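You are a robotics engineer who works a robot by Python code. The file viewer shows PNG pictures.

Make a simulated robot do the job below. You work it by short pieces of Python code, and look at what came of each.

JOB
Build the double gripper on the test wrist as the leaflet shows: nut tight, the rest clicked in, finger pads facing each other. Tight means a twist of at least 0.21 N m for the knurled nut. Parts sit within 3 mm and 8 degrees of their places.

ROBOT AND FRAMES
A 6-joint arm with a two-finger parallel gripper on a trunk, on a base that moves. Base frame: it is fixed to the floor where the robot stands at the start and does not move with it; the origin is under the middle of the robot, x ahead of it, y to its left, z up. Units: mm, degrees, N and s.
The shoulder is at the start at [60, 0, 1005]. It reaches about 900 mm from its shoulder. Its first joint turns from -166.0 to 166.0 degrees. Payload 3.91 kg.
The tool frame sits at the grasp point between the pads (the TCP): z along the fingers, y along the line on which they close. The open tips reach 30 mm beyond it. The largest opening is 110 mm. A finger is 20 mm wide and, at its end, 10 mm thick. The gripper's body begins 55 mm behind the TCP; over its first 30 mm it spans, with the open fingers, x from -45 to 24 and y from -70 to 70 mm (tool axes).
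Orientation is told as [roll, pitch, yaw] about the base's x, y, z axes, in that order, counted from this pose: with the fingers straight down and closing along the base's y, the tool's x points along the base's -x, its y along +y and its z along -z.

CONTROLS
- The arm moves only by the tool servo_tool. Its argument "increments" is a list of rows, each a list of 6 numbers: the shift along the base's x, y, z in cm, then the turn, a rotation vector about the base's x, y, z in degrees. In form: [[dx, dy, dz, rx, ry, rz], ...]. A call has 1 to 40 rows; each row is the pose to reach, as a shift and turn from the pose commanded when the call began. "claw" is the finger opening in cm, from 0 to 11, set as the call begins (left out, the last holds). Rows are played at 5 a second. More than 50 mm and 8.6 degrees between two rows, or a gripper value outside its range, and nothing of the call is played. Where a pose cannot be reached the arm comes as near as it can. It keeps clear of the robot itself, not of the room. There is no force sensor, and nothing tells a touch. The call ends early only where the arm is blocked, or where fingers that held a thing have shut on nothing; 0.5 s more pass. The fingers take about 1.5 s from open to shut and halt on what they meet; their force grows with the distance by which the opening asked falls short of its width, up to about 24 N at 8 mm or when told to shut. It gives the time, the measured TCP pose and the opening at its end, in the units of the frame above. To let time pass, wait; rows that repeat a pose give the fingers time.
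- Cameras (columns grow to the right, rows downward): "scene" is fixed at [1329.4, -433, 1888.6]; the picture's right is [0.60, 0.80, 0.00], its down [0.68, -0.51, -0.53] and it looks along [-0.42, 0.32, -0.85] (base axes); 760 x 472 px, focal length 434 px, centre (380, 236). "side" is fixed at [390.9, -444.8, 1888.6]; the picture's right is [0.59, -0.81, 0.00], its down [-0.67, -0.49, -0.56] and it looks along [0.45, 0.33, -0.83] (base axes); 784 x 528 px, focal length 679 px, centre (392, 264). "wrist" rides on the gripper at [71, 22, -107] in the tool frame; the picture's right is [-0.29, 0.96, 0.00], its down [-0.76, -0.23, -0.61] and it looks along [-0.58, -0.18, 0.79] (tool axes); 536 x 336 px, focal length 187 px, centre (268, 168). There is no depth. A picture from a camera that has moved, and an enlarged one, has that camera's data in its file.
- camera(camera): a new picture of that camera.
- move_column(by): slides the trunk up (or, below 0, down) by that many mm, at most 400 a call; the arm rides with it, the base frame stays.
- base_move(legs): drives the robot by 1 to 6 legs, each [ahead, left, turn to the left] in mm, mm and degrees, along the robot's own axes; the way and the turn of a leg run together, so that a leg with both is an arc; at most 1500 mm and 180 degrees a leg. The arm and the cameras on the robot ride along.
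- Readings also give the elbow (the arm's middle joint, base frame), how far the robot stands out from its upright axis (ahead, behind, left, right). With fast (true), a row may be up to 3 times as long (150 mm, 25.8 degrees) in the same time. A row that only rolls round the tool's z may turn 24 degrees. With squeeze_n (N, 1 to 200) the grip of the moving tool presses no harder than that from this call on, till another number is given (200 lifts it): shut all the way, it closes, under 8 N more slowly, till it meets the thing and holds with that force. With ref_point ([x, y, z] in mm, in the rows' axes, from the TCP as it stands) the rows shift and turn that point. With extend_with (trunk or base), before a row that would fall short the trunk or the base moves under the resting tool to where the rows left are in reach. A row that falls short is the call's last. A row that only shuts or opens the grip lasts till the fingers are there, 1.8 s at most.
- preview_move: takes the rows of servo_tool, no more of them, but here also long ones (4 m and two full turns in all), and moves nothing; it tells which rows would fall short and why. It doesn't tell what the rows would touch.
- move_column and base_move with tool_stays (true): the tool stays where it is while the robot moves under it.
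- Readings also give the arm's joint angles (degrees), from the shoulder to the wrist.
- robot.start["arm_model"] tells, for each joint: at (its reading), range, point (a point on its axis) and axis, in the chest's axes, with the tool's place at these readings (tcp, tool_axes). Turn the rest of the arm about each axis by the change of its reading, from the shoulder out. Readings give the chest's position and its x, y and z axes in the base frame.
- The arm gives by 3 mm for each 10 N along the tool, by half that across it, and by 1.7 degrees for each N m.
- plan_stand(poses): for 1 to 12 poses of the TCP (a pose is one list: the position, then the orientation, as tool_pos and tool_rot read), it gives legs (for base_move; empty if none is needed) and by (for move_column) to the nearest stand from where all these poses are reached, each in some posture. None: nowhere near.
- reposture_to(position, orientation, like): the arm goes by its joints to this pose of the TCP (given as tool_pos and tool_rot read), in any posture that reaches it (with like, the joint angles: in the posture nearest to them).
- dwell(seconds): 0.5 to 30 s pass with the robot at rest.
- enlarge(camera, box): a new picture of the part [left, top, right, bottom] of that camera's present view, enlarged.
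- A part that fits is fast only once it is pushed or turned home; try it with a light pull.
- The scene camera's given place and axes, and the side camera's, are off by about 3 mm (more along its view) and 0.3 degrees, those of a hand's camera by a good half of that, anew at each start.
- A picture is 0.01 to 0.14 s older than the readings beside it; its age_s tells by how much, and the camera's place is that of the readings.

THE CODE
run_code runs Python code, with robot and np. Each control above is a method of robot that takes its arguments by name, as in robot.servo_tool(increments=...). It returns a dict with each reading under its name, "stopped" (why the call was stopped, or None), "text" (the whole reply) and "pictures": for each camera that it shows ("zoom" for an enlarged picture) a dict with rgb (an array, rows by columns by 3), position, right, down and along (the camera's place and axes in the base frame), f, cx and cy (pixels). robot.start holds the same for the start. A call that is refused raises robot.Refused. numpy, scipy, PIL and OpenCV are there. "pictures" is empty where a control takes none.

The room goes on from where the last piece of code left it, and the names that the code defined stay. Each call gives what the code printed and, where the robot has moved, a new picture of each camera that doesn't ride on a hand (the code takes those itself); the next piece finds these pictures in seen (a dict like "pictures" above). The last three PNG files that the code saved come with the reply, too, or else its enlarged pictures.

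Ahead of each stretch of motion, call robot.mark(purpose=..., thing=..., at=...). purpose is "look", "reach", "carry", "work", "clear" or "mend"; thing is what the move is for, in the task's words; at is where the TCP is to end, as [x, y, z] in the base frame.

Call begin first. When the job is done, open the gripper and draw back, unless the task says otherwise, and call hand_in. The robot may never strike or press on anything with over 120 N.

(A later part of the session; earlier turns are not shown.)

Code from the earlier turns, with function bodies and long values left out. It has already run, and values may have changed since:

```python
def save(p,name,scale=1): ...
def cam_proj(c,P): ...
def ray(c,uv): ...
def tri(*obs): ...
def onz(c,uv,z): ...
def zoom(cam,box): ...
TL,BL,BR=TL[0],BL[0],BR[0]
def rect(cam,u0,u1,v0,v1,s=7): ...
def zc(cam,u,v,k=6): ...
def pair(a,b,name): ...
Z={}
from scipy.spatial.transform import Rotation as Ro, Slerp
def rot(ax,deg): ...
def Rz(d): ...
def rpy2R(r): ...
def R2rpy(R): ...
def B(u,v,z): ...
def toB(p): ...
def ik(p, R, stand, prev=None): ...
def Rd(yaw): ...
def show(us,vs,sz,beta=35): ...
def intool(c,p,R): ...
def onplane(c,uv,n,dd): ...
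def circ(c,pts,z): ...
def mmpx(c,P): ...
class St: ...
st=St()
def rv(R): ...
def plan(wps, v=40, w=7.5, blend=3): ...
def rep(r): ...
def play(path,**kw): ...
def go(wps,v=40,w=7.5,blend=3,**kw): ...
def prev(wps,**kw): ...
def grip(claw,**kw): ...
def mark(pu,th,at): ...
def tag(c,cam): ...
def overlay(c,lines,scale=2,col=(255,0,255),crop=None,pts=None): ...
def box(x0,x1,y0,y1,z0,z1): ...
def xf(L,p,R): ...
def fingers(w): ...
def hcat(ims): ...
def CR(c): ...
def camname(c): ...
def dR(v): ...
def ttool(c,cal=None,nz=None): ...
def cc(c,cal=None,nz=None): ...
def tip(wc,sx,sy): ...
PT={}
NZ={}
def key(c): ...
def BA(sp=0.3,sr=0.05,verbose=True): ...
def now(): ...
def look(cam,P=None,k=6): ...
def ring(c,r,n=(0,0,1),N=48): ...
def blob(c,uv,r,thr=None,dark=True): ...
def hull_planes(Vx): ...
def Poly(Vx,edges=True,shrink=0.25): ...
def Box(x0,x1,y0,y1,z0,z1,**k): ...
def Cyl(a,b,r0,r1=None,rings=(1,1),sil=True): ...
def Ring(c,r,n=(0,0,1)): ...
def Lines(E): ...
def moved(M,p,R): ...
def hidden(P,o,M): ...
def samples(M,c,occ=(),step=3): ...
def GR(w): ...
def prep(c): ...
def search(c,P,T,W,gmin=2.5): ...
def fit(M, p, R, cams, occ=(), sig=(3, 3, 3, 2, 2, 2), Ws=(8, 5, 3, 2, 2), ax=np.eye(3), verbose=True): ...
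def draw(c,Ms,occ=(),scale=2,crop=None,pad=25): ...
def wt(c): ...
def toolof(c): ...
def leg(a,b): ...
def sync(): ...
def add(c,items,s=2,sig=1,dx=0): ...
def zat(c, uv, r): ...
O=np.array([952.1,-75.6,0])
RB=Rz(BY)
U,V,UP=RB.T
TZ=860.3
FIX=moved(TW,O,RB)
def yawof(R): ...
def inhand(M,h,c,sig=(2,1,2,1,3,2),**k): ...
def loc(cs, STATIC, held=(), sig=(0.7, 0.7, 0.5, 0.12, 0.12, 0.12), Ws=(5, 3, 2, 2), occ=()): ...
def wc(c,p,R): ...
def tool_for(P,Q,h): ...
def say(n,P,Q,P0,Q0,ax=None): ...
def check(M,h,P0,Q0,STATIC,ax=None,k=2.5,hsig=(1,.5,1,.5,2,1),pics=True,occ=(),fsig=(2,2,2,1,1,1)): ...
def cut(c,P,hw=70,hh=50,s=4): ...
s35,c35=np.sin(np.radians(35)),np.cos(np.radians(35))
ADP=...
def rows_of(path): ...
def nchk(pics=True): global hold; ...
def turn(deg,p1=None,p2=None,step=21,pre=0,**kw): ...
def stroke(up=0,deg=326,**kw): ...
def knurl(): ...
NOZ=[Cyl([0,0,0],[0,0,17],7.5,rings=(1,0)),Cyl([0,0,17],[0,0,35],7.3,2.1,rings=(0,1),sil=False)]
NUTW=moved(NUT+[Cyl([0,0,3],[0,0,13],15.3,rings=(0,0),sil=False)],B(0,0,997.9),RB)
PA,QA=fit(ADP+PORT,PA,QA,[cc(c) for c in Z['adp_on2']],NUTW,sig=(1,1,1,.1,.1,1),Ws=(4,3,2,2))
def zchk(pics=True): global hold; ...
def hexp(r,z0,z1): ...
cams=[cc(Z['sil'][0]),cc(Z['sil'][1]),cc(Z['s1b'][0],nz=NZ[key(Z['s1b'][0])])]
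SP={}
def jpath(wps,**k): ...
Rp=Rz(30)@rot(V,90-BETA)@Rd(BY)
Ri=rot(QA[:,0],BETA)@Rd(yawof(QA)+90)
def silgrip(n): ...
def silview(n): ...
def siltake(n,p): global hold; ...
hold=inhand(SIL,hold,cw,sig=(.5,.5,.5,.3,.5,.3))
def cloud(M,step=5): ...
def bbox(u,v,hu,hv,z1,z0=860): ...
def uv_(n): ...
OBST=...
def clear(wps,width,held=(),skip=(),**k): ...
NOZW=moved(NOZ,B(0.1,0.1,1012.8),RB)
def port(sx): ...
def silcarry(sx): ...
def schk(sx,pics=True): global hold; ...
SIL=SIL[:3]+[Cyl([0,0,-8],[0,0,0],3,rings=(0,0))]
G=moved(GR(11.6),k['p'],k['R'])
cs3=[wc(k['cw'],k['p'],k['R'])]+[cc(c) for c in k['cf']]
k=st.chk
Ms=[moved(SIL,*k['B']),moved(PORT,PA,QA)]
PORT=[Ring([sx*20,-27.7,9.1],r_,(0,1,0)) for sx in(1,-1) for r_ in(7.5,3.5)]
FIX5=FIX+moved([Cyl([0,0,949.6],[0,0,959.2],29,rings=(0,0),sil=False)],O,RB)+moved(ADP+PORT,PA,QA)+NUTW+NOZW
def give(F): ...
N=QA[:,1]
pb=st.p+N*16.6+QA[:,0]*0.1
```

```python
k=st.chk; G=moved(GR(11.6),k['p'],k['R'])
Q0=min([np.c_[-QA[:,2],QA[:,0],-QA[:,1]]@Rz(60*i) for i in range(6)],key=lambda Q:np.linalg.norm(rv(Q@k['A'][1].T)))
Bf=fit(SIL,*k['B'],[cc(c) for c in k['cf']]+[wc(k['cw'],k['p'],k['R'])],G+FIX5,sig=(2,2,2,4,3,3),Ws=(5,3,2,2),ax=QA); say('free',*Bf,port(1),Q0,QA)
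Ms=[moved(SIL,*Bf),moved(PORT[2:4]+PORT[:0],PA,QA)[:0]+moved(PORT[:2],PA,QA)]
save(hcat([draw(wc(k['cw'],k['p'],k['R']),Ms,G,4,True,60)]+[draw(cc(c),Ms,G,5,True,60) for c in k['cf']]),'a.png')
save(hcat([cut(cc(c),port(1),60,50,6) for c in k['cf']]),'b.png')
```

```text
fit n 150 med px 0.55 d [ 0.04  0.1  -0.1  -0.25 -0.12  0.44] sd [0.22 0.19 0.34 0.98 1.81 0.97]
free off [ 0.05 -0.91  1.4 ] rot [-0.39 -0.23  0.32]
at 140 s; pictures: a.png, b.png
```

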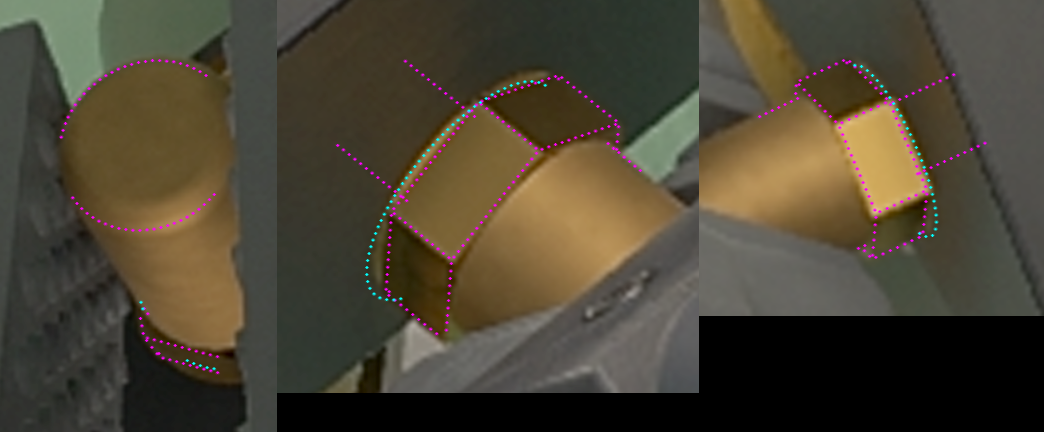

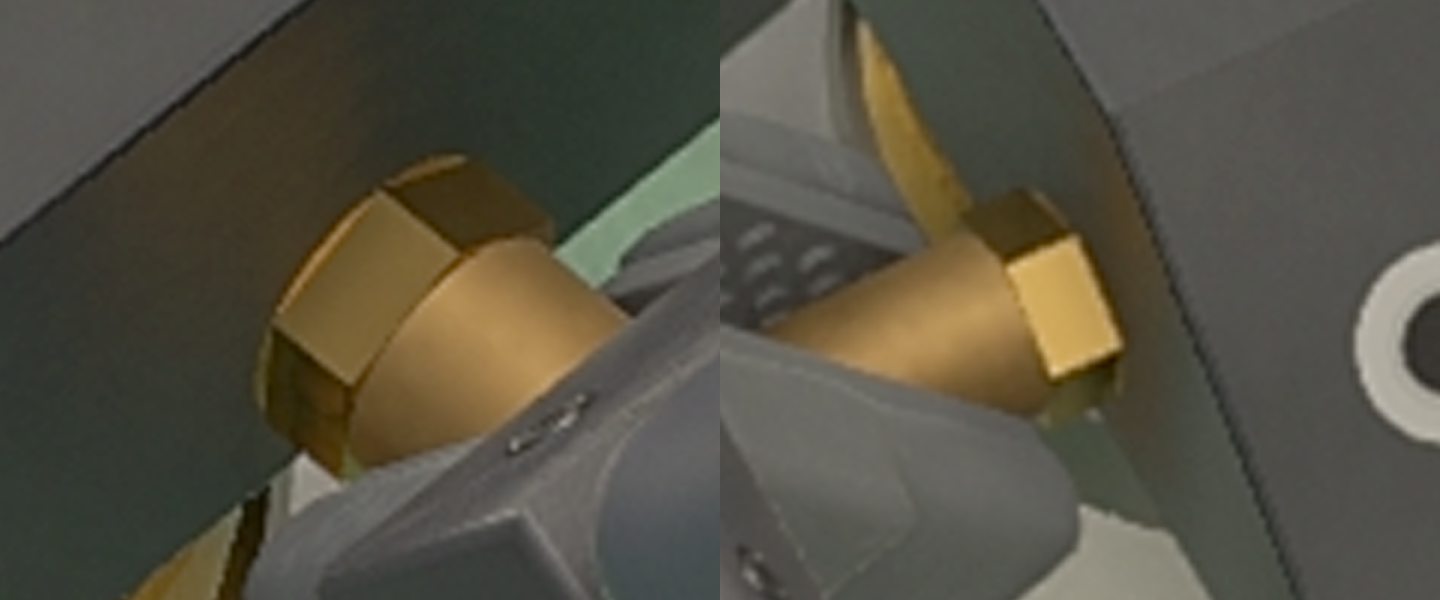

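```python
def adp_now(occ=()):
    w,p,R=now(); cs=[cc(look(n,B(0,0,985))) for n in('side','scene')]; G=moved(GR(w['w']),p,R)+NUTW+NOZW+list(occ)
    a=fit(ADP+PORT,PA,QA,cs,G,sig=(1.5,1.5,1.5,2,2,2),Ws=(5,3,2,2),ax=QA); return a,cs,G
a,cs,G=adp_now(moved(SIL,*Bf))
go([(pb-N*1.0-give(N*6)+UP*0.5,None,3)],blend=1)
schk(1,False); cb=st.chk
a2,cs2,G=adp_now(moved(SIL,*Bf))
save(np.vstack([hcat([cut(c,port(1),60,40,5) for c in x]) for x in(cs,cs2)]),'b.png')
```

```text
tool by cam [ 961.34 -137.52  988.33] [  0.07 -35.04  80.14] err [-1.16 -4.94  3.53] [0.05 0.06 0.  ]
  fit n 1638 med px 0.50 d [ 0.    0.23 -0.02  0.32 -0.01  0.07] sd [0.06 0.09 0.09 0.15 0.09 0.07]
t 141.0 pos [961.0, -137.7, 988.4] rot [0.3, -35.1, 80.1] w 11.6 | err [-0.51  0.59  1.41] [0.14 0.23 0.1 ] | j [22.3, -1.1, 0.0, 124.9, 29.4, 26.2, -44.9] chest z 1003.6 
  fit n 45 med px 0.80 d [ 0.02 -0.01 -0.05  0.02  0.02  0.01] sd [0.32 0.21 0.51 0.88 0.38 0.38]
in hand [-15.76   0.03  31.7 ] [ 81.9   0.3 -57.4]
readings off [-0.19 -0.95  2.55] rot [-0.03 -0.03 -0.07]
commanded off [ 0.18 -1.62  1.14] rot [-0.09 -0.18 -0.13]
  fit n 559 med px 0.58 d [-0.92  0.31 -0.3   0.   -0.11 -0.03] sd [0.16 0.14 0.21 0.1  0.1  0.11]
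hand cam off [ 0.12 -1.56  1.72] rot [-0.14 -0.01 -0.09]
  fit n 105 med px 0.53 d [-0.02  0.53 -0.21  0.01 -0.01  0.  ] sd [0.19 0.19 0.32 0.4  0.3  0.3 ]
fixed cams off [ 0.01 -1.04  1.51] rot [-0.13 -0.02 -0.09]
tool by cam [ 961.34 -137.58  988.36] [  0.18 -35.06  80.14] err [-0.17  0.7   1.37] [0.08 0.14 0.06]
  fit n 1639 med px 0.50 d [ 0.    0.23 -0.01  0.32 -0.01  0.08] sd [0.06 0.09 0.09 0.15 0.09 0.07]
at 141 s; pictures: scene, side, b.png
```

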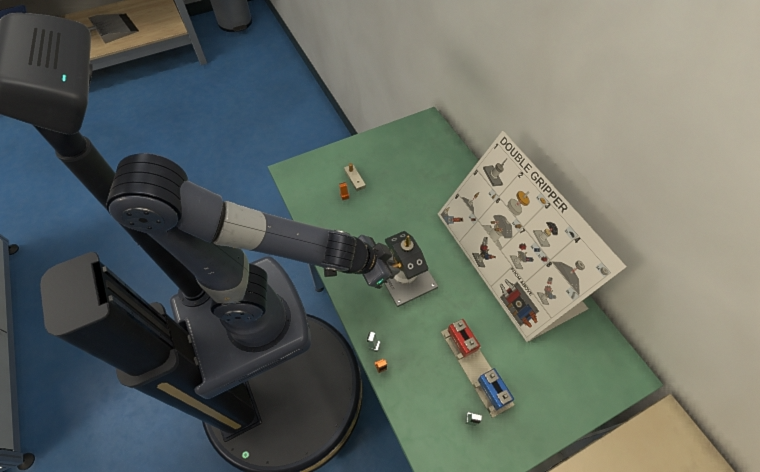

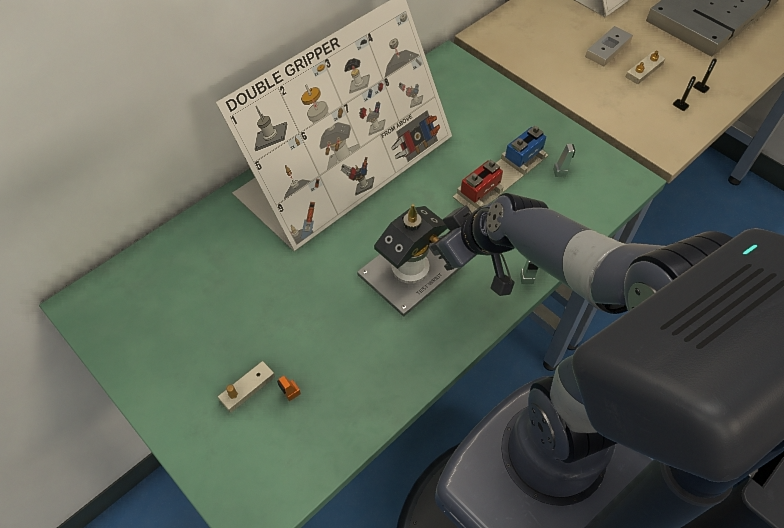

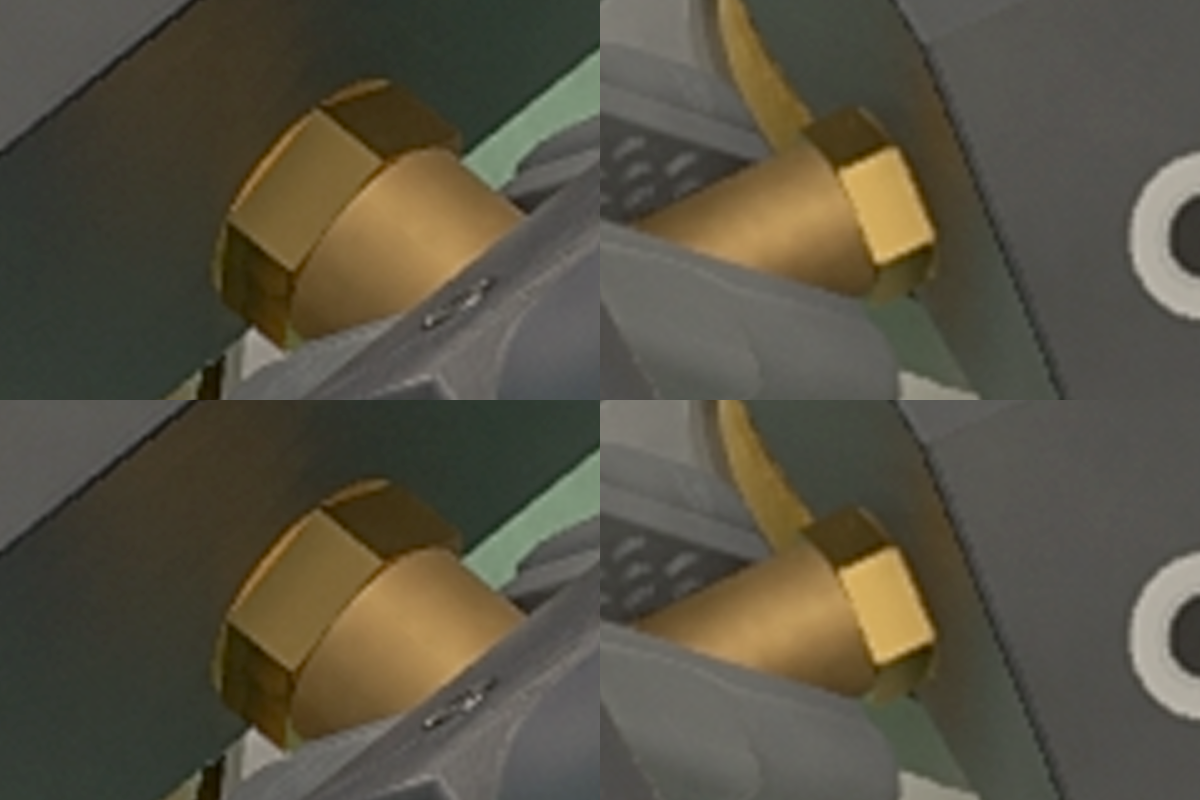

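```python
def port(sx): return PA+QA@[sx*20,-28.4,10.2]
PORT=[Ring([sx*20,-28.2,10.1],r_,(0,1,0)) for sx in(1,-1) for r_ in(7.5,3.5)]
ADP=[Poly([[sx*x,sy*27.8,z] for sx in(1,-1) for sy in(1,-1) for x,z in((59.7,0),(59.7,38-37.7*s35/c35),(22,38))])]+ADP[1:]
PA,QA=fit(ADP+PORT,PA,QA,[cc(c) for c in Z['adp_on2']],NUTW,sig=(1,1,1,.1,.1,1),Ws=(3,2,2)); print(toB(PA),yawof(QA))
FIX5=FIX+moved([Cyl([0,0,949.6],[0,0,959.2],29,rings=(0,0),sil=False)],O,RB)+moved(ADP+PORT,PA,QA)+NUTW+NOZW
go([(st.p-N*0.8+UP*0.6,None,3)],blend=1)
schk(1,False); cb=st.chk
if abs((cb['B'][0]-port(1))@N)<0.5:
    mark('clear','first silencer',st.p-N*50)
    grip(2.8)
    cw=look('wrist',port(1),3); p,R=loc([cw],FIX5,occ=moved(SIL,*cb['B'])); print('hand sprang by',QA.T@(p-cb['p']))
    save(hcat([cut(cc(look(n,port(1))),port(1),60,40,5) for n in('side','scene')]),'b.png')
```

```text
fit n 1848 med px 0.32 d [ 0.04  0.05 -0.06 -0.06 -0.02 -0.03] sd [0.05 0.05 0.08 0.08 0.07 0.05]
[ -0.18   0.13 959.85] -9.879254232051112
t 141.5 pos [961.0, -137.7, 988.4] rot [0.1, -35.0, 80.1] w 11.6 | err [-0.37  1.37  0.81] [ 0.02  0.09 -0.02] | j [22.3, -1.1, 0.0, 125.0, 29.5, 26.0, -45.0] chest z 1003.7 
  fit n 45 med px 0.74 d [ 0.02 -0.   -0.04  0.03  0.02  0.01] sd [0.32 0.21 0.51 0.88 0.38 0.38]
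in hand [-15.74   0.02  31.66] [ 81.8   0.3 -57.5]
readings off [-0.17  0.55  1.44] rot [-0.06 -0.05 -0.14]
commanded off [ 0.17 -1.62  0.59] rot [-0.06 -0.18 -0.13]
  fit n 630 med px 0.49 d [-1.42  0.31 -0.15  0.04 -0.13 -0.02] sd [0.15 0.12 0.2  0.09 0.09 0.1 ]
hand cam off [ 0.11 -0.56  0.43] rot [-0.19 -0.   -0.13]
  fit n 103 med px 0.53 d [-0.03  0.39 -0.15  0.01 -0.   -0.  ] sd [0.19 0.19 0.33 0.4  0.3  0.3 ]
fixed cams off [ 0.02 -0.19  0.28] rot [-0.18 -0.   -0.13]
t 142.1 pos [961.4, -139.4, 987.1] rot [0.1, -35.0, 80.1] w 27.6 | err [ 0.03 -0.33 -0.49] [ 0.02  0.09 -0.02] | j [22.4, -1.3, 0.0, 125.2, 29.6, 26.0, -45.2] chest z 1003.7 
  fit n 654 med px 0.45 d [-0.67  0.19  0.17  0.08 -0.07 -0.04] sd [0.16 0.12 0.19 0.09 0.1  0.1 ]
hand sprang by [ 0.05 -1.73 -0.33]
at 142 s; pictures: scene, side, b.png
```

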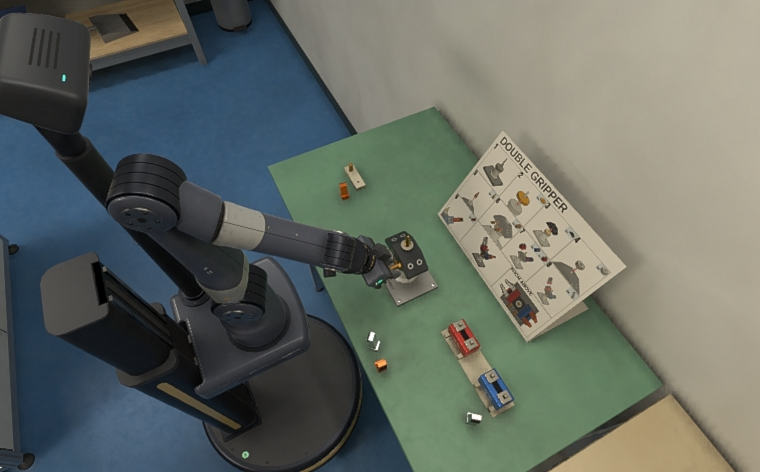

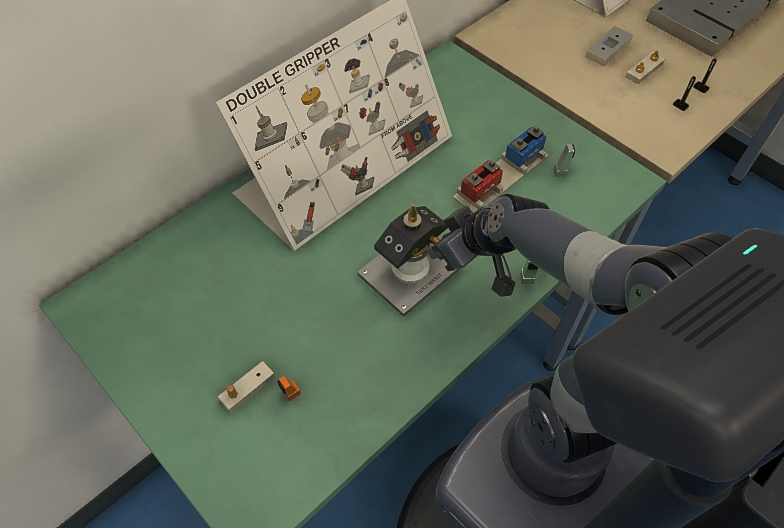

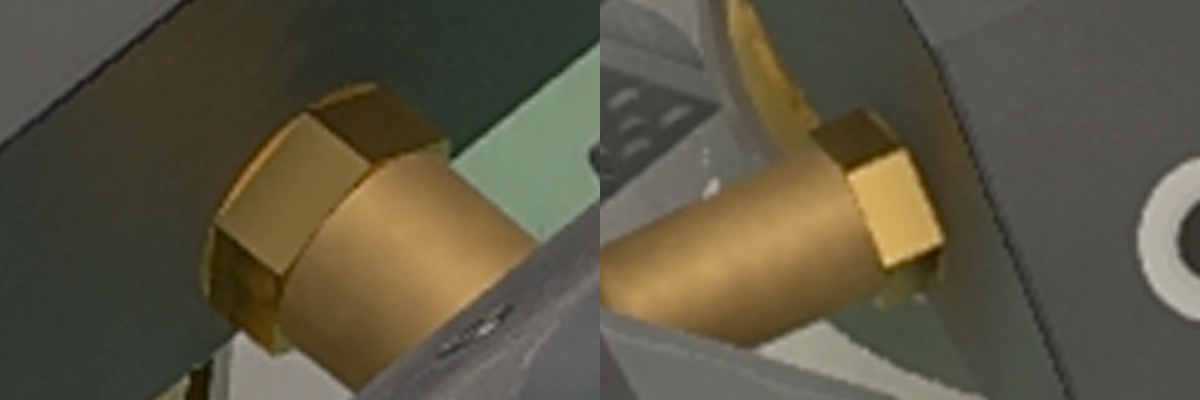

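```python
SILR=moved(SIL[:3],*cb['B']); OBST['silR']=cloud(SILR); FIX5=FIX5+SILR
pg=silgrip('s1')
Rm=Slerp([0,1],Ro.from_matrix([Rp,Ri]))(0.5).as_matrix()
wp=[(st.p-N*45+UP*12,None,18),(B(-175,-70,1005),Rm),(pg-35*Rp[:,2]+UP*45,Rp),(pg-30*Rp[:,2]+UP*6,Rp,20)]
jpath(wp,w=8); d=clear(wp,28,w=8); prev(wp,w=8); assert d>5
mark('reach','second silencer',pg)
go(wp,w=8)
p=silview('s1')
```

```text
rows 21 min [-14.  -9.  72.   8.  26. -45.] max [ 24.  51. 128.  53.  84.  56.] step [ 7.  6.  5.  7.  6. 16.]
clear {'adapter': 11, 'nozzle': 36, 'post': 15, 'plate': 68, 'leaflet': 41, 'o1': 27, 'g1': 66, 's1': 11, 'block': 20, 'silR': 7}
21 every row is in reach
t 147.3 pos [624.8, 23.3, 931.0] rot [0.2, 54.8, 20.2] w 27.6 | err [-1.01  0.42  0.92] [ 0.18 -0.15  0.04] | j [-13.8, 50.5, 0.0, 72.9, 52.6, 82.3, 54.1] chest z 1003.8 
tool by cam [625.31  22.89 930.85] [ 0.11 54.85 20.23] err [-0.5   0.01  0.77] [ 0.11 -0.12  0.14]
  fit n 120 med px 0.50 d [ 0.27  0.83  0.04 -0.01 -0.   -0.  ] sd [0.41 0.18 0.78 0.1  0.1  0.1 ]
tool by part [-0.05 -0.7   0.57]
at 147 s; pictures: scene, side, a.png
```

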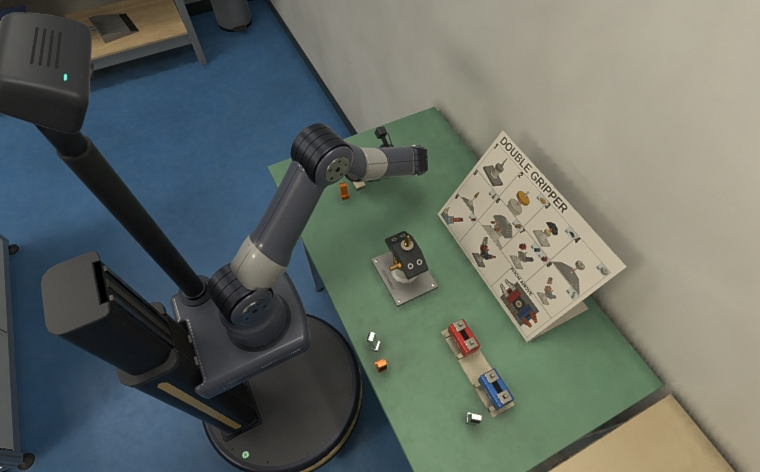

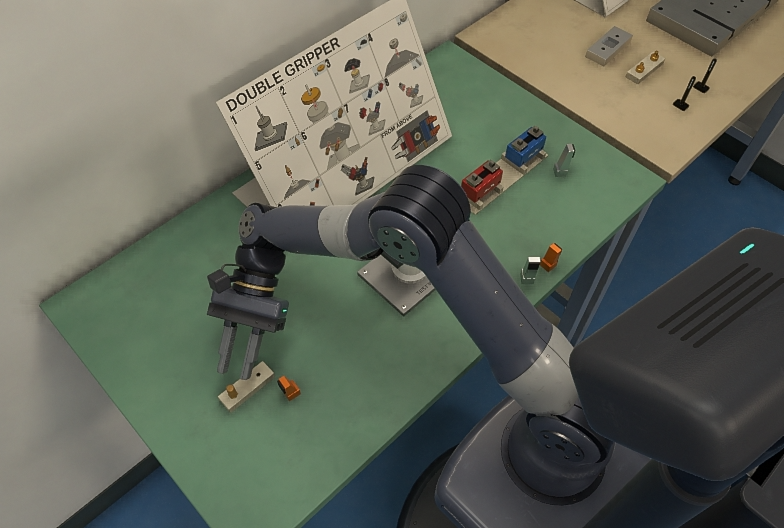

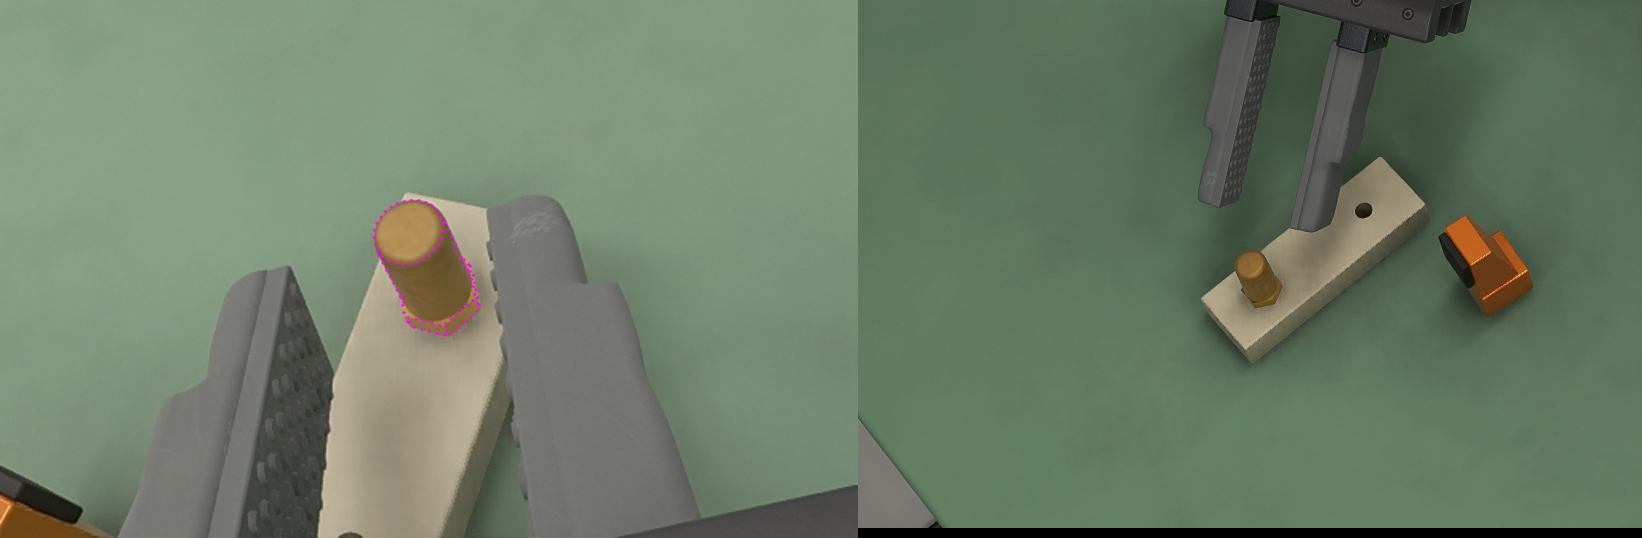

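```python
del OBST['s1']
n='s1'
go([(silgrip(n)-(p-st.p)*[.7,.7,0],None,14)],blend=2); grip(0)
w,p,R=now(); cw=look('wrist',SP[n][0]+UP*12,5)
hold=inhand(SIL[:3],(R.T@(SP[n][0]-p),R.T@SP[n][1]),cw,sig=(1,1,1,.3,.5,.3)); print(hold[0],hold[1][:,2])
assert 8<cw['w']<15
N=QA[:,1]; pe=port(-1)-N*14-Ri@hold[0]
wp=[(st.p+UP*15,None,5),(st.p+UP*45,None,18),(B(-190,-75,1000),Rm),(pe-V*40+UP*3,Ri),(pe,Ri,14)]
jpath(wp,w=8); d=clear(wp,12,moved(SIL,*hold),w=8,skip=['block']); prev(wp,w=8); assert d>4
mark('carry','second silencer',port(-1)-Ri@hold[0]); go(wp,w=8)
schk(-1)
```

```text
t 148.6 pos [602.4, 13.6, 907.9] rot [0.1, 54.8, 20.2] w 27.6 | err [-0.35 -1.36  1.02] [ 0.12 -0.17  0.12] | j [-16.3, 52.2, 0.0, 74.6, 54.3, 78.6, 52.6] chest z 1003.8 
t 149.4 pos [602.6, 14.0, 908.0] rot [0.0, 54.7, 20.1] w 11.8 | err [-0.15 -0.96  1.12] [ 0.1  -0.28  0.1 ] | j [-16.3, 52.3, 0.0, 74.5, 54.3, 78.7, 52.7] chest z 1003.8 
tool by cam [603.25  14.86 907.34] [-0.03 54.8  20.09] err [ 0.5  -0.11  0.47] [ 0.05 -0.19  0.11]
  fit n 75 med px 0.38 d [ 0.2   0.18 -0.    0.02 -0.05  0.03] sd [0.43 0.22 0.72 0.29 0.37 0.28]
[-15.26   0.05  32.73] [ 0.82  0.   -0.58]
rows 24 min [-16. -12.  74.   4.  24. -27.] max [ 14.  53. 132.  54.  81.  55.] step [ 6.  6.  5.  6.  6. 13.]
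clear {'adapter': 7, 'nozzle': 25, 'post': 9, 'leaflet': 54, 'o1': 14, 'silR': 17}
24 every row is in reach
t 155.4 pos [920.1, -144.6, 988.0] rot [0.3, -34.8, 80.0] w 11.8 | err [ 0.44  0.   -0.1 ] [-0.15  0.29 -0.  ] | j [13.0, -5.6, 0.0, 128.5, 18.3, 24.0, -27.0] chest z 1004.1 
  fit n 48 med px 0.47 d [-0.14 -0.02 -0.11 -0.02  0.07 -0.  ] sd [0.33 0.21 0.5  0.86 0.38 0.38]
in hand [-15.4    0.03  32.62] [ 81.7   0.  -57.7]
readings off [  0.52 -13.78   0.  ] rot [-0.45  0.66  0.06]
commanded off [  0.02 -13.95   0.17] rot [-0.2   0.46  0.05]
  fit n 367 med px 0.58 d [-0.85 -0.25 -0.35 -0.07 -0.05  0.01] sd [0.2  0.16 0.22 0.09 0.1  0.09]
hand cam off [  0.3 -14.3  -0.8] rot [-0.5   0.6   0.04]
  fit n 123 med px 0.50 d [-0.4  -0.06 -0.02  0.01 -0.01  0.01] sd [0.15 0.17 0.27 0.39 0.3  0.29]
fixed cams off [ -0.08 -14.43  -0.82] rot [-0.49  0.59  0.05]
at 155 s; pictures: scene, side, chk.png
```

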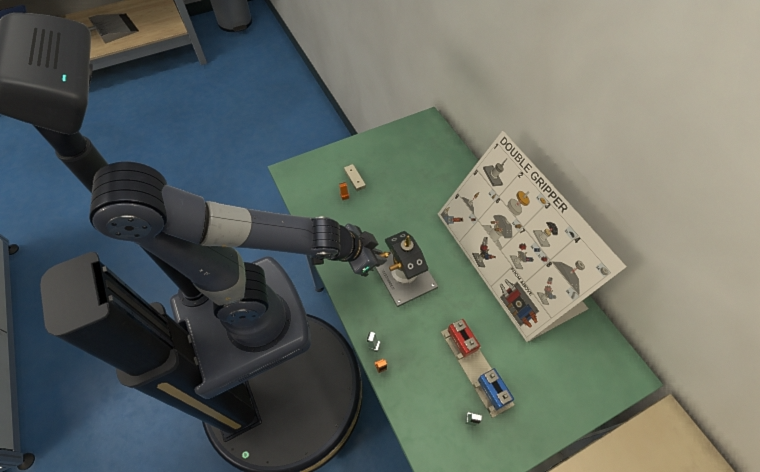

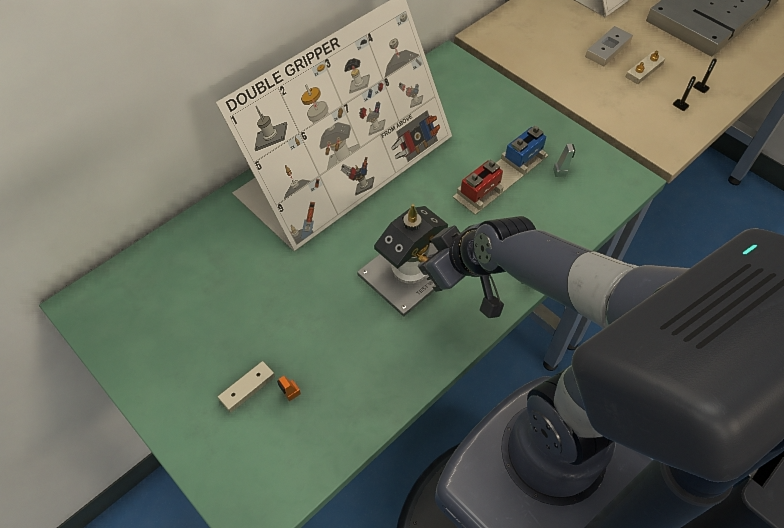

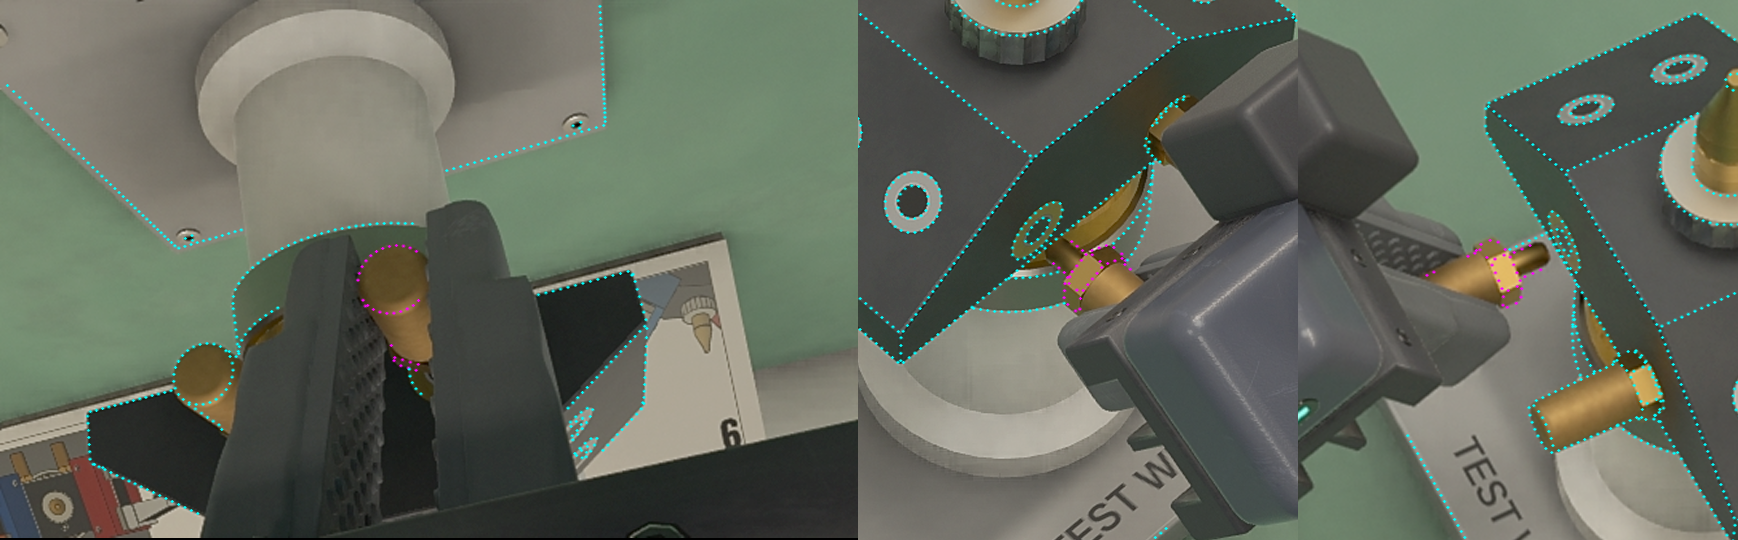

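```python
pb=st.p+N*14.4+UP*0.9
mark('work','second silencer',pb)
go([(pb-N*12.5,None,2.2),(pb,None,3.5),(pb+give(N*22),None,2)],blend=1)
schk(-1); ca=st.chk
go([(pb-give(N*9),None,3)],blend=1)
schk(-1,False); cb=st.chk
print('moved',QA.T@(cb['B'][0]-ca['B'][0]))
if abs((cb['B'][0]-port(-1))@N)<0.6:
    mark('clear','second silencer',st.p-N*50)
    grip(2.5)
    cw=look('wrist',port(-1),3); p,R=loc([cw],FIX5,occ=moved(SIL,*cb['B'])); print('hand sprang by',QA.T@(p-cb['p']))
    save(hcat([cut(cc(look(n,port(-1))),port(-1),60,40,5) for n in('side','scene')]),'b.png')
```

```text
t 157.2 pos [922.1, -130.1, 987.9] rot [0.2, -34.7, 79.9] w 11.8 | err [-0.78 -4.01  0.45] [-0.27  0.22 -0.16] | j [12.0, -2.8, 0.0, 126.1, 16.9, 23.5, -24.9] chest z 1004.2 
  fit n 43 med px 0.85 d [ 0.07 -0.03 -0.05 -0.04  0.03 -0.01] sd [0.33 0.22 0.51 0.87 0.38 0.38]
in hand [-15.33  -0.01  32.58] [ 81.7  -0.  -57.7]
readings off [-0.23  0.82 -0.28] rot [-0.53  0.65 -0.09]
commanded off [ 0.05  4.75 -0.48] rot [-0.23  0.49  0.08]
  fit n 485 med px 0.67 d [-0.28  0.49  0.65 -0.09 -0.03  0.02] sd [0.16 0.13 0.18 0.09 0.1  0.09]
hand cam off [0.31 0.2  0.07] rot [-0.56  0.57 -0.12]
  fit n 96 med px 0.62 d [-0.34 -0.22  0.14  0.02 -0.    0.  ] sd [0.19 0.2  0.34 0.4  0.3  0.3 ]
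fixed cams off [ 0.01 -0.08  0.21] rot [-0.54  0.57 -0.12]
t 158.2 pos [922.1, -130.2, 987.8] rot [0.3, -34.8, 80.0] w 11.8 | err [ 0.28  1.98 -1.83] [-0.15  0.29 -0.  ] | j [12.3, -3.2, 0.0, 126.4, 17.4, 23.6, -25.5] chest z 1004.8 
  fit n 47 med px 0.86 d [ 0.02 -0.03 -0.07 -0.03  0.03 -0.01] sd [0.33 0.22 0.51 0.86 0.38 0.38]
in hand [-15.32  -0.03  32.5 ] [ 81.6  -0.1 -57.7]
readings off [-0.22  0.7  -0.26] rot [-0.46  0.72  0.04]
commanded off [ 0.08 -1.49  1.75] rot [-0.25  0.5   0.1 ]
  fit n 483 med px 0.70 d [-0.27  0.52  0.66 -0.09 -0.03  0.01] sd [0.16 0.13 0.18 0.09 0.1  0.09]
hand cam off [0.35 0.09 0.11] rot [-0.49  0.64 -0.01]
  fit n 97 med px 0.58 d [-0.38 -0.14  0.13  0.02 -0.   -0.  ] sd [0.19 0.19 0.34 0.4  0.3  0.3 ]
fixed cams off [-0.01 -0.11  0.24] rot [-0.48  0.64 -0.01]
moved [-0.01 -0.03  0.03]
t 158.8 pos [920.7, -133.1, 988.9] rot [0.2, -34.8, 80.0] w 24.8 | err [-1.12 -0.92 -0.73] [-0.17  0.2  -0.06] | j [12.2, -3.6, 0.0, 126.6, 17.1, 23.8, -25.3] chest z 1003.8 
  fit n 404 med px 0.69 d [ 0.08  0.29  0.75 -0.05 -0.04  0.03] sd [0.17 0.14 0.23 0.1  0.1  0.1 ]
hand sprang by [-0.5  -2.83  0.99]
at 159 s; pictures: scene, side, chk.png, b.png
```

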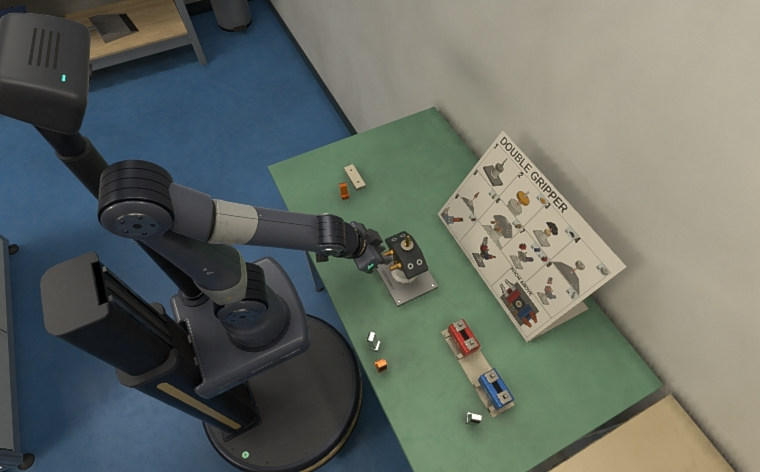

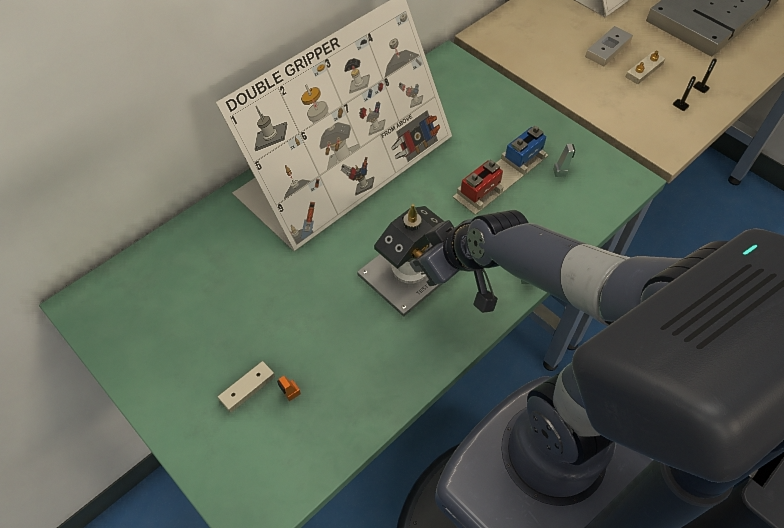

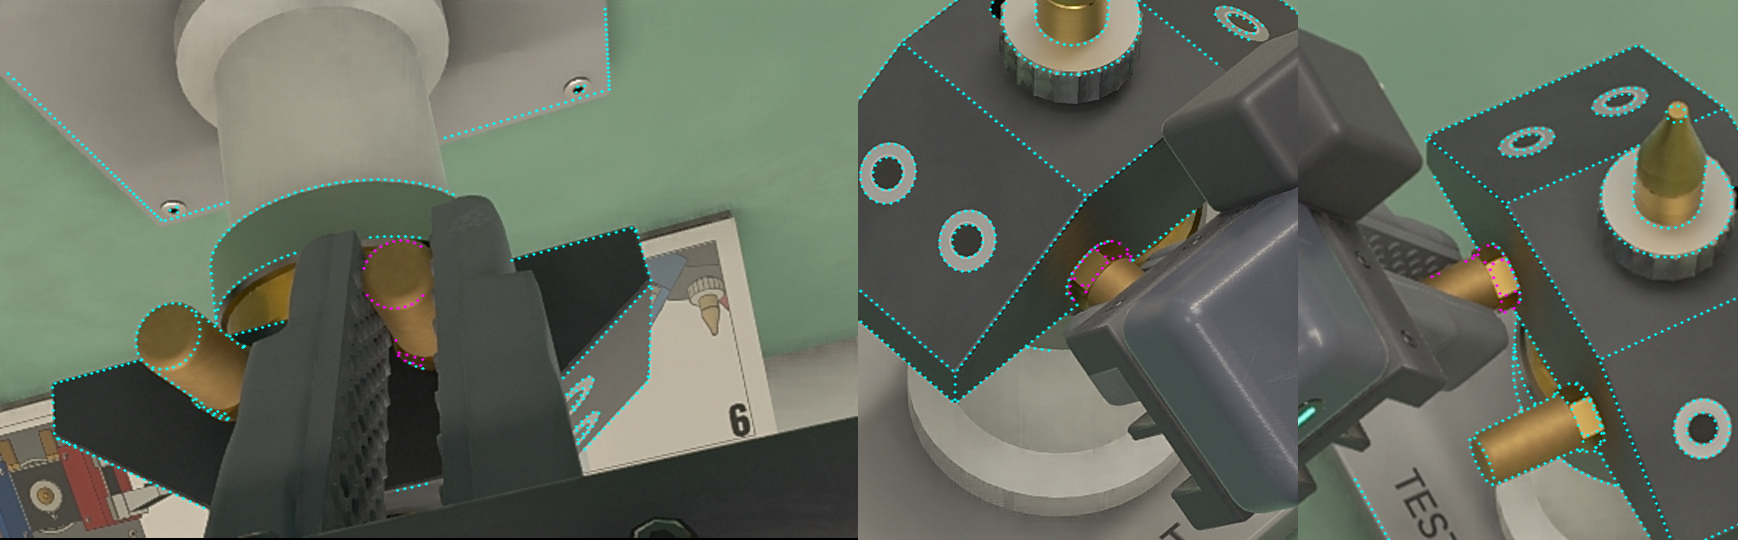

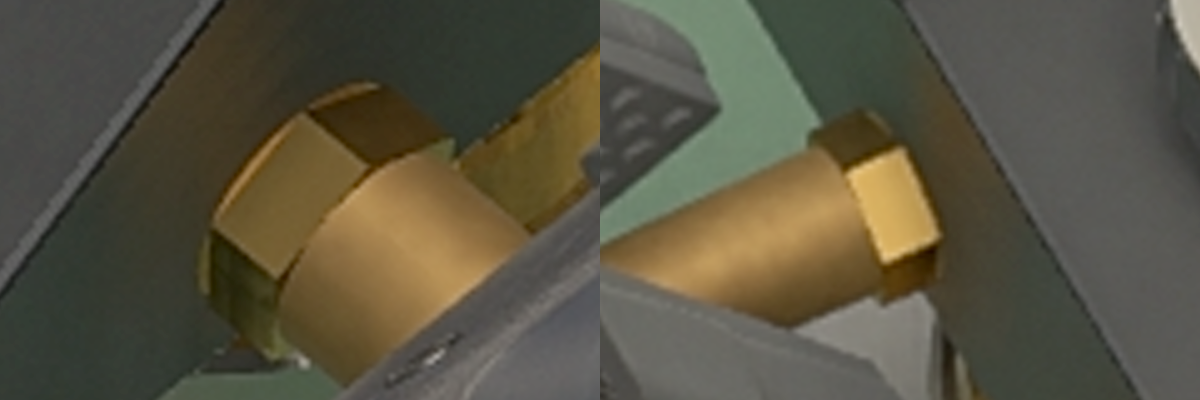

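```python
SILL=moved(SIL[:3],*cb['B']); OBST['silL']=cloud(SILL); FIX5=FIX5+SILL
a,b=cc(Z['red'][0]),cc(Z['red'][1]); c0=(PT['r1']+PT['r2'])/2; c0[2]=0
for n,s_,t_ in [('j1BL',(277,234),(1161,101)),('j1FL',(333,269),(1110,127)),('j1FR',(380,231),(1138,172)),('j2BL',(381,151),(1229,208)),('j2FL',(437,187),(1178,236)),('j2FR',(482,151),(1208,284)),('sc1',(354,343),(1087,175)),('sc2',(476,247),(1166,306)),('topFL',(343,301),(1089,135)),('topFR',(498,180),(1195,302)),('topBL',(256,238),(1169,97)),('botFL',(334,370),(1077,171)),('botFR',(488,250),(1179,330))]:
    P,e=tri((a,s_),(b,(t_[0]-784,t_[1]))); print(n,(P-c0)@RB,round(e[0],2))
for n in('r1','r2','bl1','bl2'): print(n,toB(PT[n]))
for f in('g1','g2','o2'): print(f,[PT[f+x] for x in 'abcd'])
print([PT['o1'+x] for x in 'bcdg'])
```

```text
j1BL [-34.93  11.52 918.67] 0.4
j1FL [-34.42 -11.9  920.89] 0.21
j1FR [-13.79 -12.48 922.77] 0.17
j2BL [ 13.24  11.41 919.91] 0.22
j2FL [ 13.9  -11.78 921.04] 0.15
j2FR [ 34.67 -12.04 922.06] 0.11
sc1 [-29.53 -20.52 888.85] 0.18
sc2 [ 28.63 -20.53 888.24] 0.2
topFL [-36.93 -19.02 914.11] 0.09
topFR [ 36.7  -17.86 912.38] 0.72
topBL [-36.58  17.76 912.46] 0.02
botFL [-35.33 -19.44 878.67] 0.49
botFR [ 37.32 -18.98 879.11] 0.88
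r1 [201.01  35.21 932.92]
r2 [249.3   35.83 932.92]
bl1 [330.22  35.45 932.87]
bl2 [378.25  35.5  932.89]
g1 [array([1055.67, -247.26,  930.87]), array([1048.38, -252.32,  930.83]), array([1059.92, -267.53,  930.81]), array([1067.1 , -262.37,  930.84])]
g2 [array([1329.35, -174.73,  930.87]), array([1315.4 , -187.34,  930.85]), array([1321.55, -194.03,  930.82]), array([1335.47, -181.46,  930.85])]
o2 [array([1114.26, -261.32,  909.37]), array([1109.77, -279.82,  909.36]), array([1118.79, -281.87,  909.36]), array([1123.14, -263.47,  909.39])]
[array([634.97, -63.3 , 909.38]), array([643.5 , -66.07, 909.38]), array([649.46, -48.13, 909.4 ]), array([654.67, -70.83, 860.24])]
at 159 s; pictures: none, as the robot has not moved
```

```python
def segs(M,o):
    A=[]
    for s in M:
        for e in s['E']: A+=list(np.stack([e[:-1],e[1:]],1))
        if 'cyl' in s:
            a,b,r0,r1,n=s['cyl']; d=o-a; h=d@n; d=d-h*n; D=np.linalg.norm(d); d/=D; e=np.cross(n,d); co=np.clip((r0+(r1-r0)*h/np.linalg.norm(b-a))/D,-1,1)
            A+=[np.array([a+r0*m,b+r1*m]) for m in(co*d+np.sqrt(1-co*co)*e,co*d-np.sqrt(1-co*co)*e)]
    return np.array(A)
def shapefit(build,x0,sig,views,Ws=(5,3,2,2)):
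    # build(x)-> list of world models; views: (index of model, camera, occluders)
    x0=np.array(x0,float);sig=np.array(sig,float);y=np.zeros(len(x0))
    for W in Ws:
        Ms=build(x0+y*sig); Md=[build(x0+(y+.02*np.eye(len(y))[i])*sig) for i in range(len(y))]; E=[];J=[];Wt=[]
        for k,c,occ in views:
            S=segs(Ms[k],c['position']); L=np.linalg.norm(cam_proj(c,S[:,0])-cam_proj(c,S[:,1]),axis=1); n=np.floor(L/3+np.random.rand(len(L))).astype(int).clip(0,200)
            i=np.repeat(np.arange(len(S)),n); t=np.concatenate([(np.arange(m)+.5)/max(m,1) for m in n])[:,None]
            at=lambda S:S[i,0]*(1-t)+S[i,1]*t
            P=at(S);T=S[i,1]-S[i,0];T/=np.linalg.norm(T,axis=1)[:,None];q0=cam_proj(c,P);Hh,Ww=c['rgb'].shape[:2]
            q,nn,ok,w_=search(c,P,T,W); ok&=~hidden(P,c['position'],Ms[k]+list(occ))&(q0[:,0]>3)&(q0[:,0]<Ww-3)&(q0[:,1]>3)&(q0[:,1]<Hh-3)
            E.append(((q0-q)*nn).sum(1)[ok]);Wt.append(w_[ok]);J.append(np.stack([((cam_proj(c,at(segs(m[k],c['position'])))-q0)*nn).sum(1)[ok]/.02 for m in Md],1))
        E=np.concatenate(E);J=np.concatenate(J);Wt=np.concatenate(Wt);d=np.zeros(len(y))
        for it in range(6):
            e=E+J@d;w_=Wt/(1+(e/(.3*W))**2)/6;A=J.T@(J*w_[:,None])+np.eye(len(y));d-=np.linalg.solve(A,J.T@(w_*e)+y+d)
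        y+=d
    print('med',np.median(np.abs(e)).round(2),len(e)); return x0+y*sig
def RBox(hx,hy,h,r):
    cs=np.array([[sx*(hx-r),sy*(hy-r),z] for sx in(1,-1) for sy in(1,-1) for z in(r,h-r)])
    ns=np.array([[a,b,c] for a in(-1,0,1) for b in(-1,0,1) for c in(-1,0,1) if(a,b,c)!=(0,0,0)],float); ns/=np.linalg.norm(ns,axis=1)[:,None]
    M=[dict(eq=np.c_[ns,-((cs@ns.T).max(0)+r)],E=[],sh=0.3)]
    for i in range(8):
        for j in range(i):
            if (np.abs(cs[i]-cs[j])>1e-6).sum()==1: n=(cs[j]-cs[i])/np.linalg.norm(cs[j]-cs[i]); M.append(dict(eq=None,E=[],cyl=(cs[i],cs[j],r,r,n)))
    return M
def body(hx,hy,h,r,jx,jy,jz,pw,pz,pt,sx_,sz_,top=56.):
    M=RBox(hx,hy,h,r)
    for s in(1,-1):
        M+=[Box(s*24-jx,s*24+jx,-jy,jy,h,jz),Poly([[s*24+a*w_,b*w_,z] for a in(1,-1) for b in(1,-1) for w_,z in((pw,jz),(pw,pz),(pt,top))])]
        M+=[Ring([s*sx_,-hy-.4,sz_],2.9,(0,1,0))]
    return M
def bb(x):
    M=body(*x[:13]); return [moved(M,B(x[13],x[14],x[19]),Rz(x[15])),moved(M,B(x[16],x[17],x[19]),Rz(x[18]))]
cwb=cc(Z['s1b'][1],nz=NZ[key(Z['s1b'][1])])
views=[(0,cc(Z['red'][0]),[]),(0,cc(Z['red'][1]),[]),(1,cc(Z['blue'][0]),[]),(1,cc(Z['blue'][1]),[]),(0,cwb,[]),(1,cwb,[])]
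xb=shapefit(bb,[38,20,38,2.5,11,12,44.5,4,53,2.6,29,11.5,56,225.15,35.5,-10,354.2,35.5,-10,877],[1,1,1.5,.7,.7,.7,1.5,.5,1.5,.5,.5,1.5,1.5,.5,.5,.7,.5,.5,.7,1.5],views,Ws=(6,4,3,2,2)); print(xb)
Ms=bb(xb); save(hcat([draw(c,[Ms[k]],[],2.2,True) for k,c,_ in (views[0],views[1],views[4])]),'a.png')
def finger(bx,by,bh,H,w_,b0,t0,pth,ph,pw):
    # pad toward +x
    return [Box(-bx,bx,-by,by,0,bh),Poly([[x,s*w_,z] for s in(1,-1) for x,z in((bx,bh),(b0,bh),(t0,H),(bx,H))]),Box(bx,bx+pth,-pw,pw,H-ph,H-1)]
F0={}
for f,ang,pa in(('g1',-142.5,'bc'),('g2',-48,'cd'),('o2',-13.4,'cd')):
    m=np.mean([PT[f+x] for x in 'abcd'],0); F0[f]=np.r_[(m-Rz(ang)[:,0]*6.2)[:2],ang]
m=(PT['o1b']+PT['o1d'])/2; F0['o1']=np.r_[(m-Rz(161.6)[:,0]*6.2)[:2],161.6]
def fb(x):
    M=finger(*x[:10]); return [moved(M,[x[10],x[11],TZ],Rz(x[12])),moved(M,[x[13],x[14],TZ],Rz(x[15]))]
sg=[.7,.7,1.5,.7,.5,1,.7,.5,2,.7,.7,.7,1,.7,.7,1]
vg=[(0,cc(Z['fing'][0]),[]),(0,cc(Z['fing'][1]),[]),(1,cc(Z['blue'][0]),[]),(1,cc(Z['blue'][1]),[])]
xg=shapefit(fb,np.r_[11,11,16,70.5,10,-7.5,1.2,3,19,9,F0['g1'],F0['g2']],sg,vg,Ws=(6,4,3,2,2)); print(xg)
vo=[(0,cc(Z['sil'][0]),[]),(0,cc(Z['sil'][1]),[]),(1,cc(Z['fing'][0]),[]),(1,cc(Z['fing'][1]),[]),(0,cams[2],[])]
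xo=shapefit(fb,np.r_[11,11,16,49,10,-7.5,1.2,3,19,9,F0['o1'],F0['o2']],sg,vo,Ws=(6,4,3,2,2)); print(xo)
save(hcat([draw(c,[fb(xg)[k]],[],3,True) for k,c,_ in vg]),'b.png');save(hcat([draw(c,[fb(xo)[k]],[],2.5,True) for k,c,_ in vo]),'c.png')
```

```text
med 0.42 4014
[ 37.69  19.71  35.91   2.45  10.85  11.82  43.52   3.98  52.73   2.85  29.03   9.92  54.84 225.13  35.16  -9.97 355.13  35.29  -9.91 878.39]
med 0.43 1337
[  10.77   10.73   16.55   70.69    9.54   -6.98    1.1     3.33   19.35    8.84 1062.45 -253.99 -143.16 1321.47 -179.99  -48.36]
med 0.35 1665
[  10.91   10.92   17.21   49.01    9.86   -6.51    1.16    3.38   19.84    8.88  647.85  -57.5   162.65 1110.48 -270.32  -13.01]
at 159 s; pictures: a.png, b.png, c.png
```

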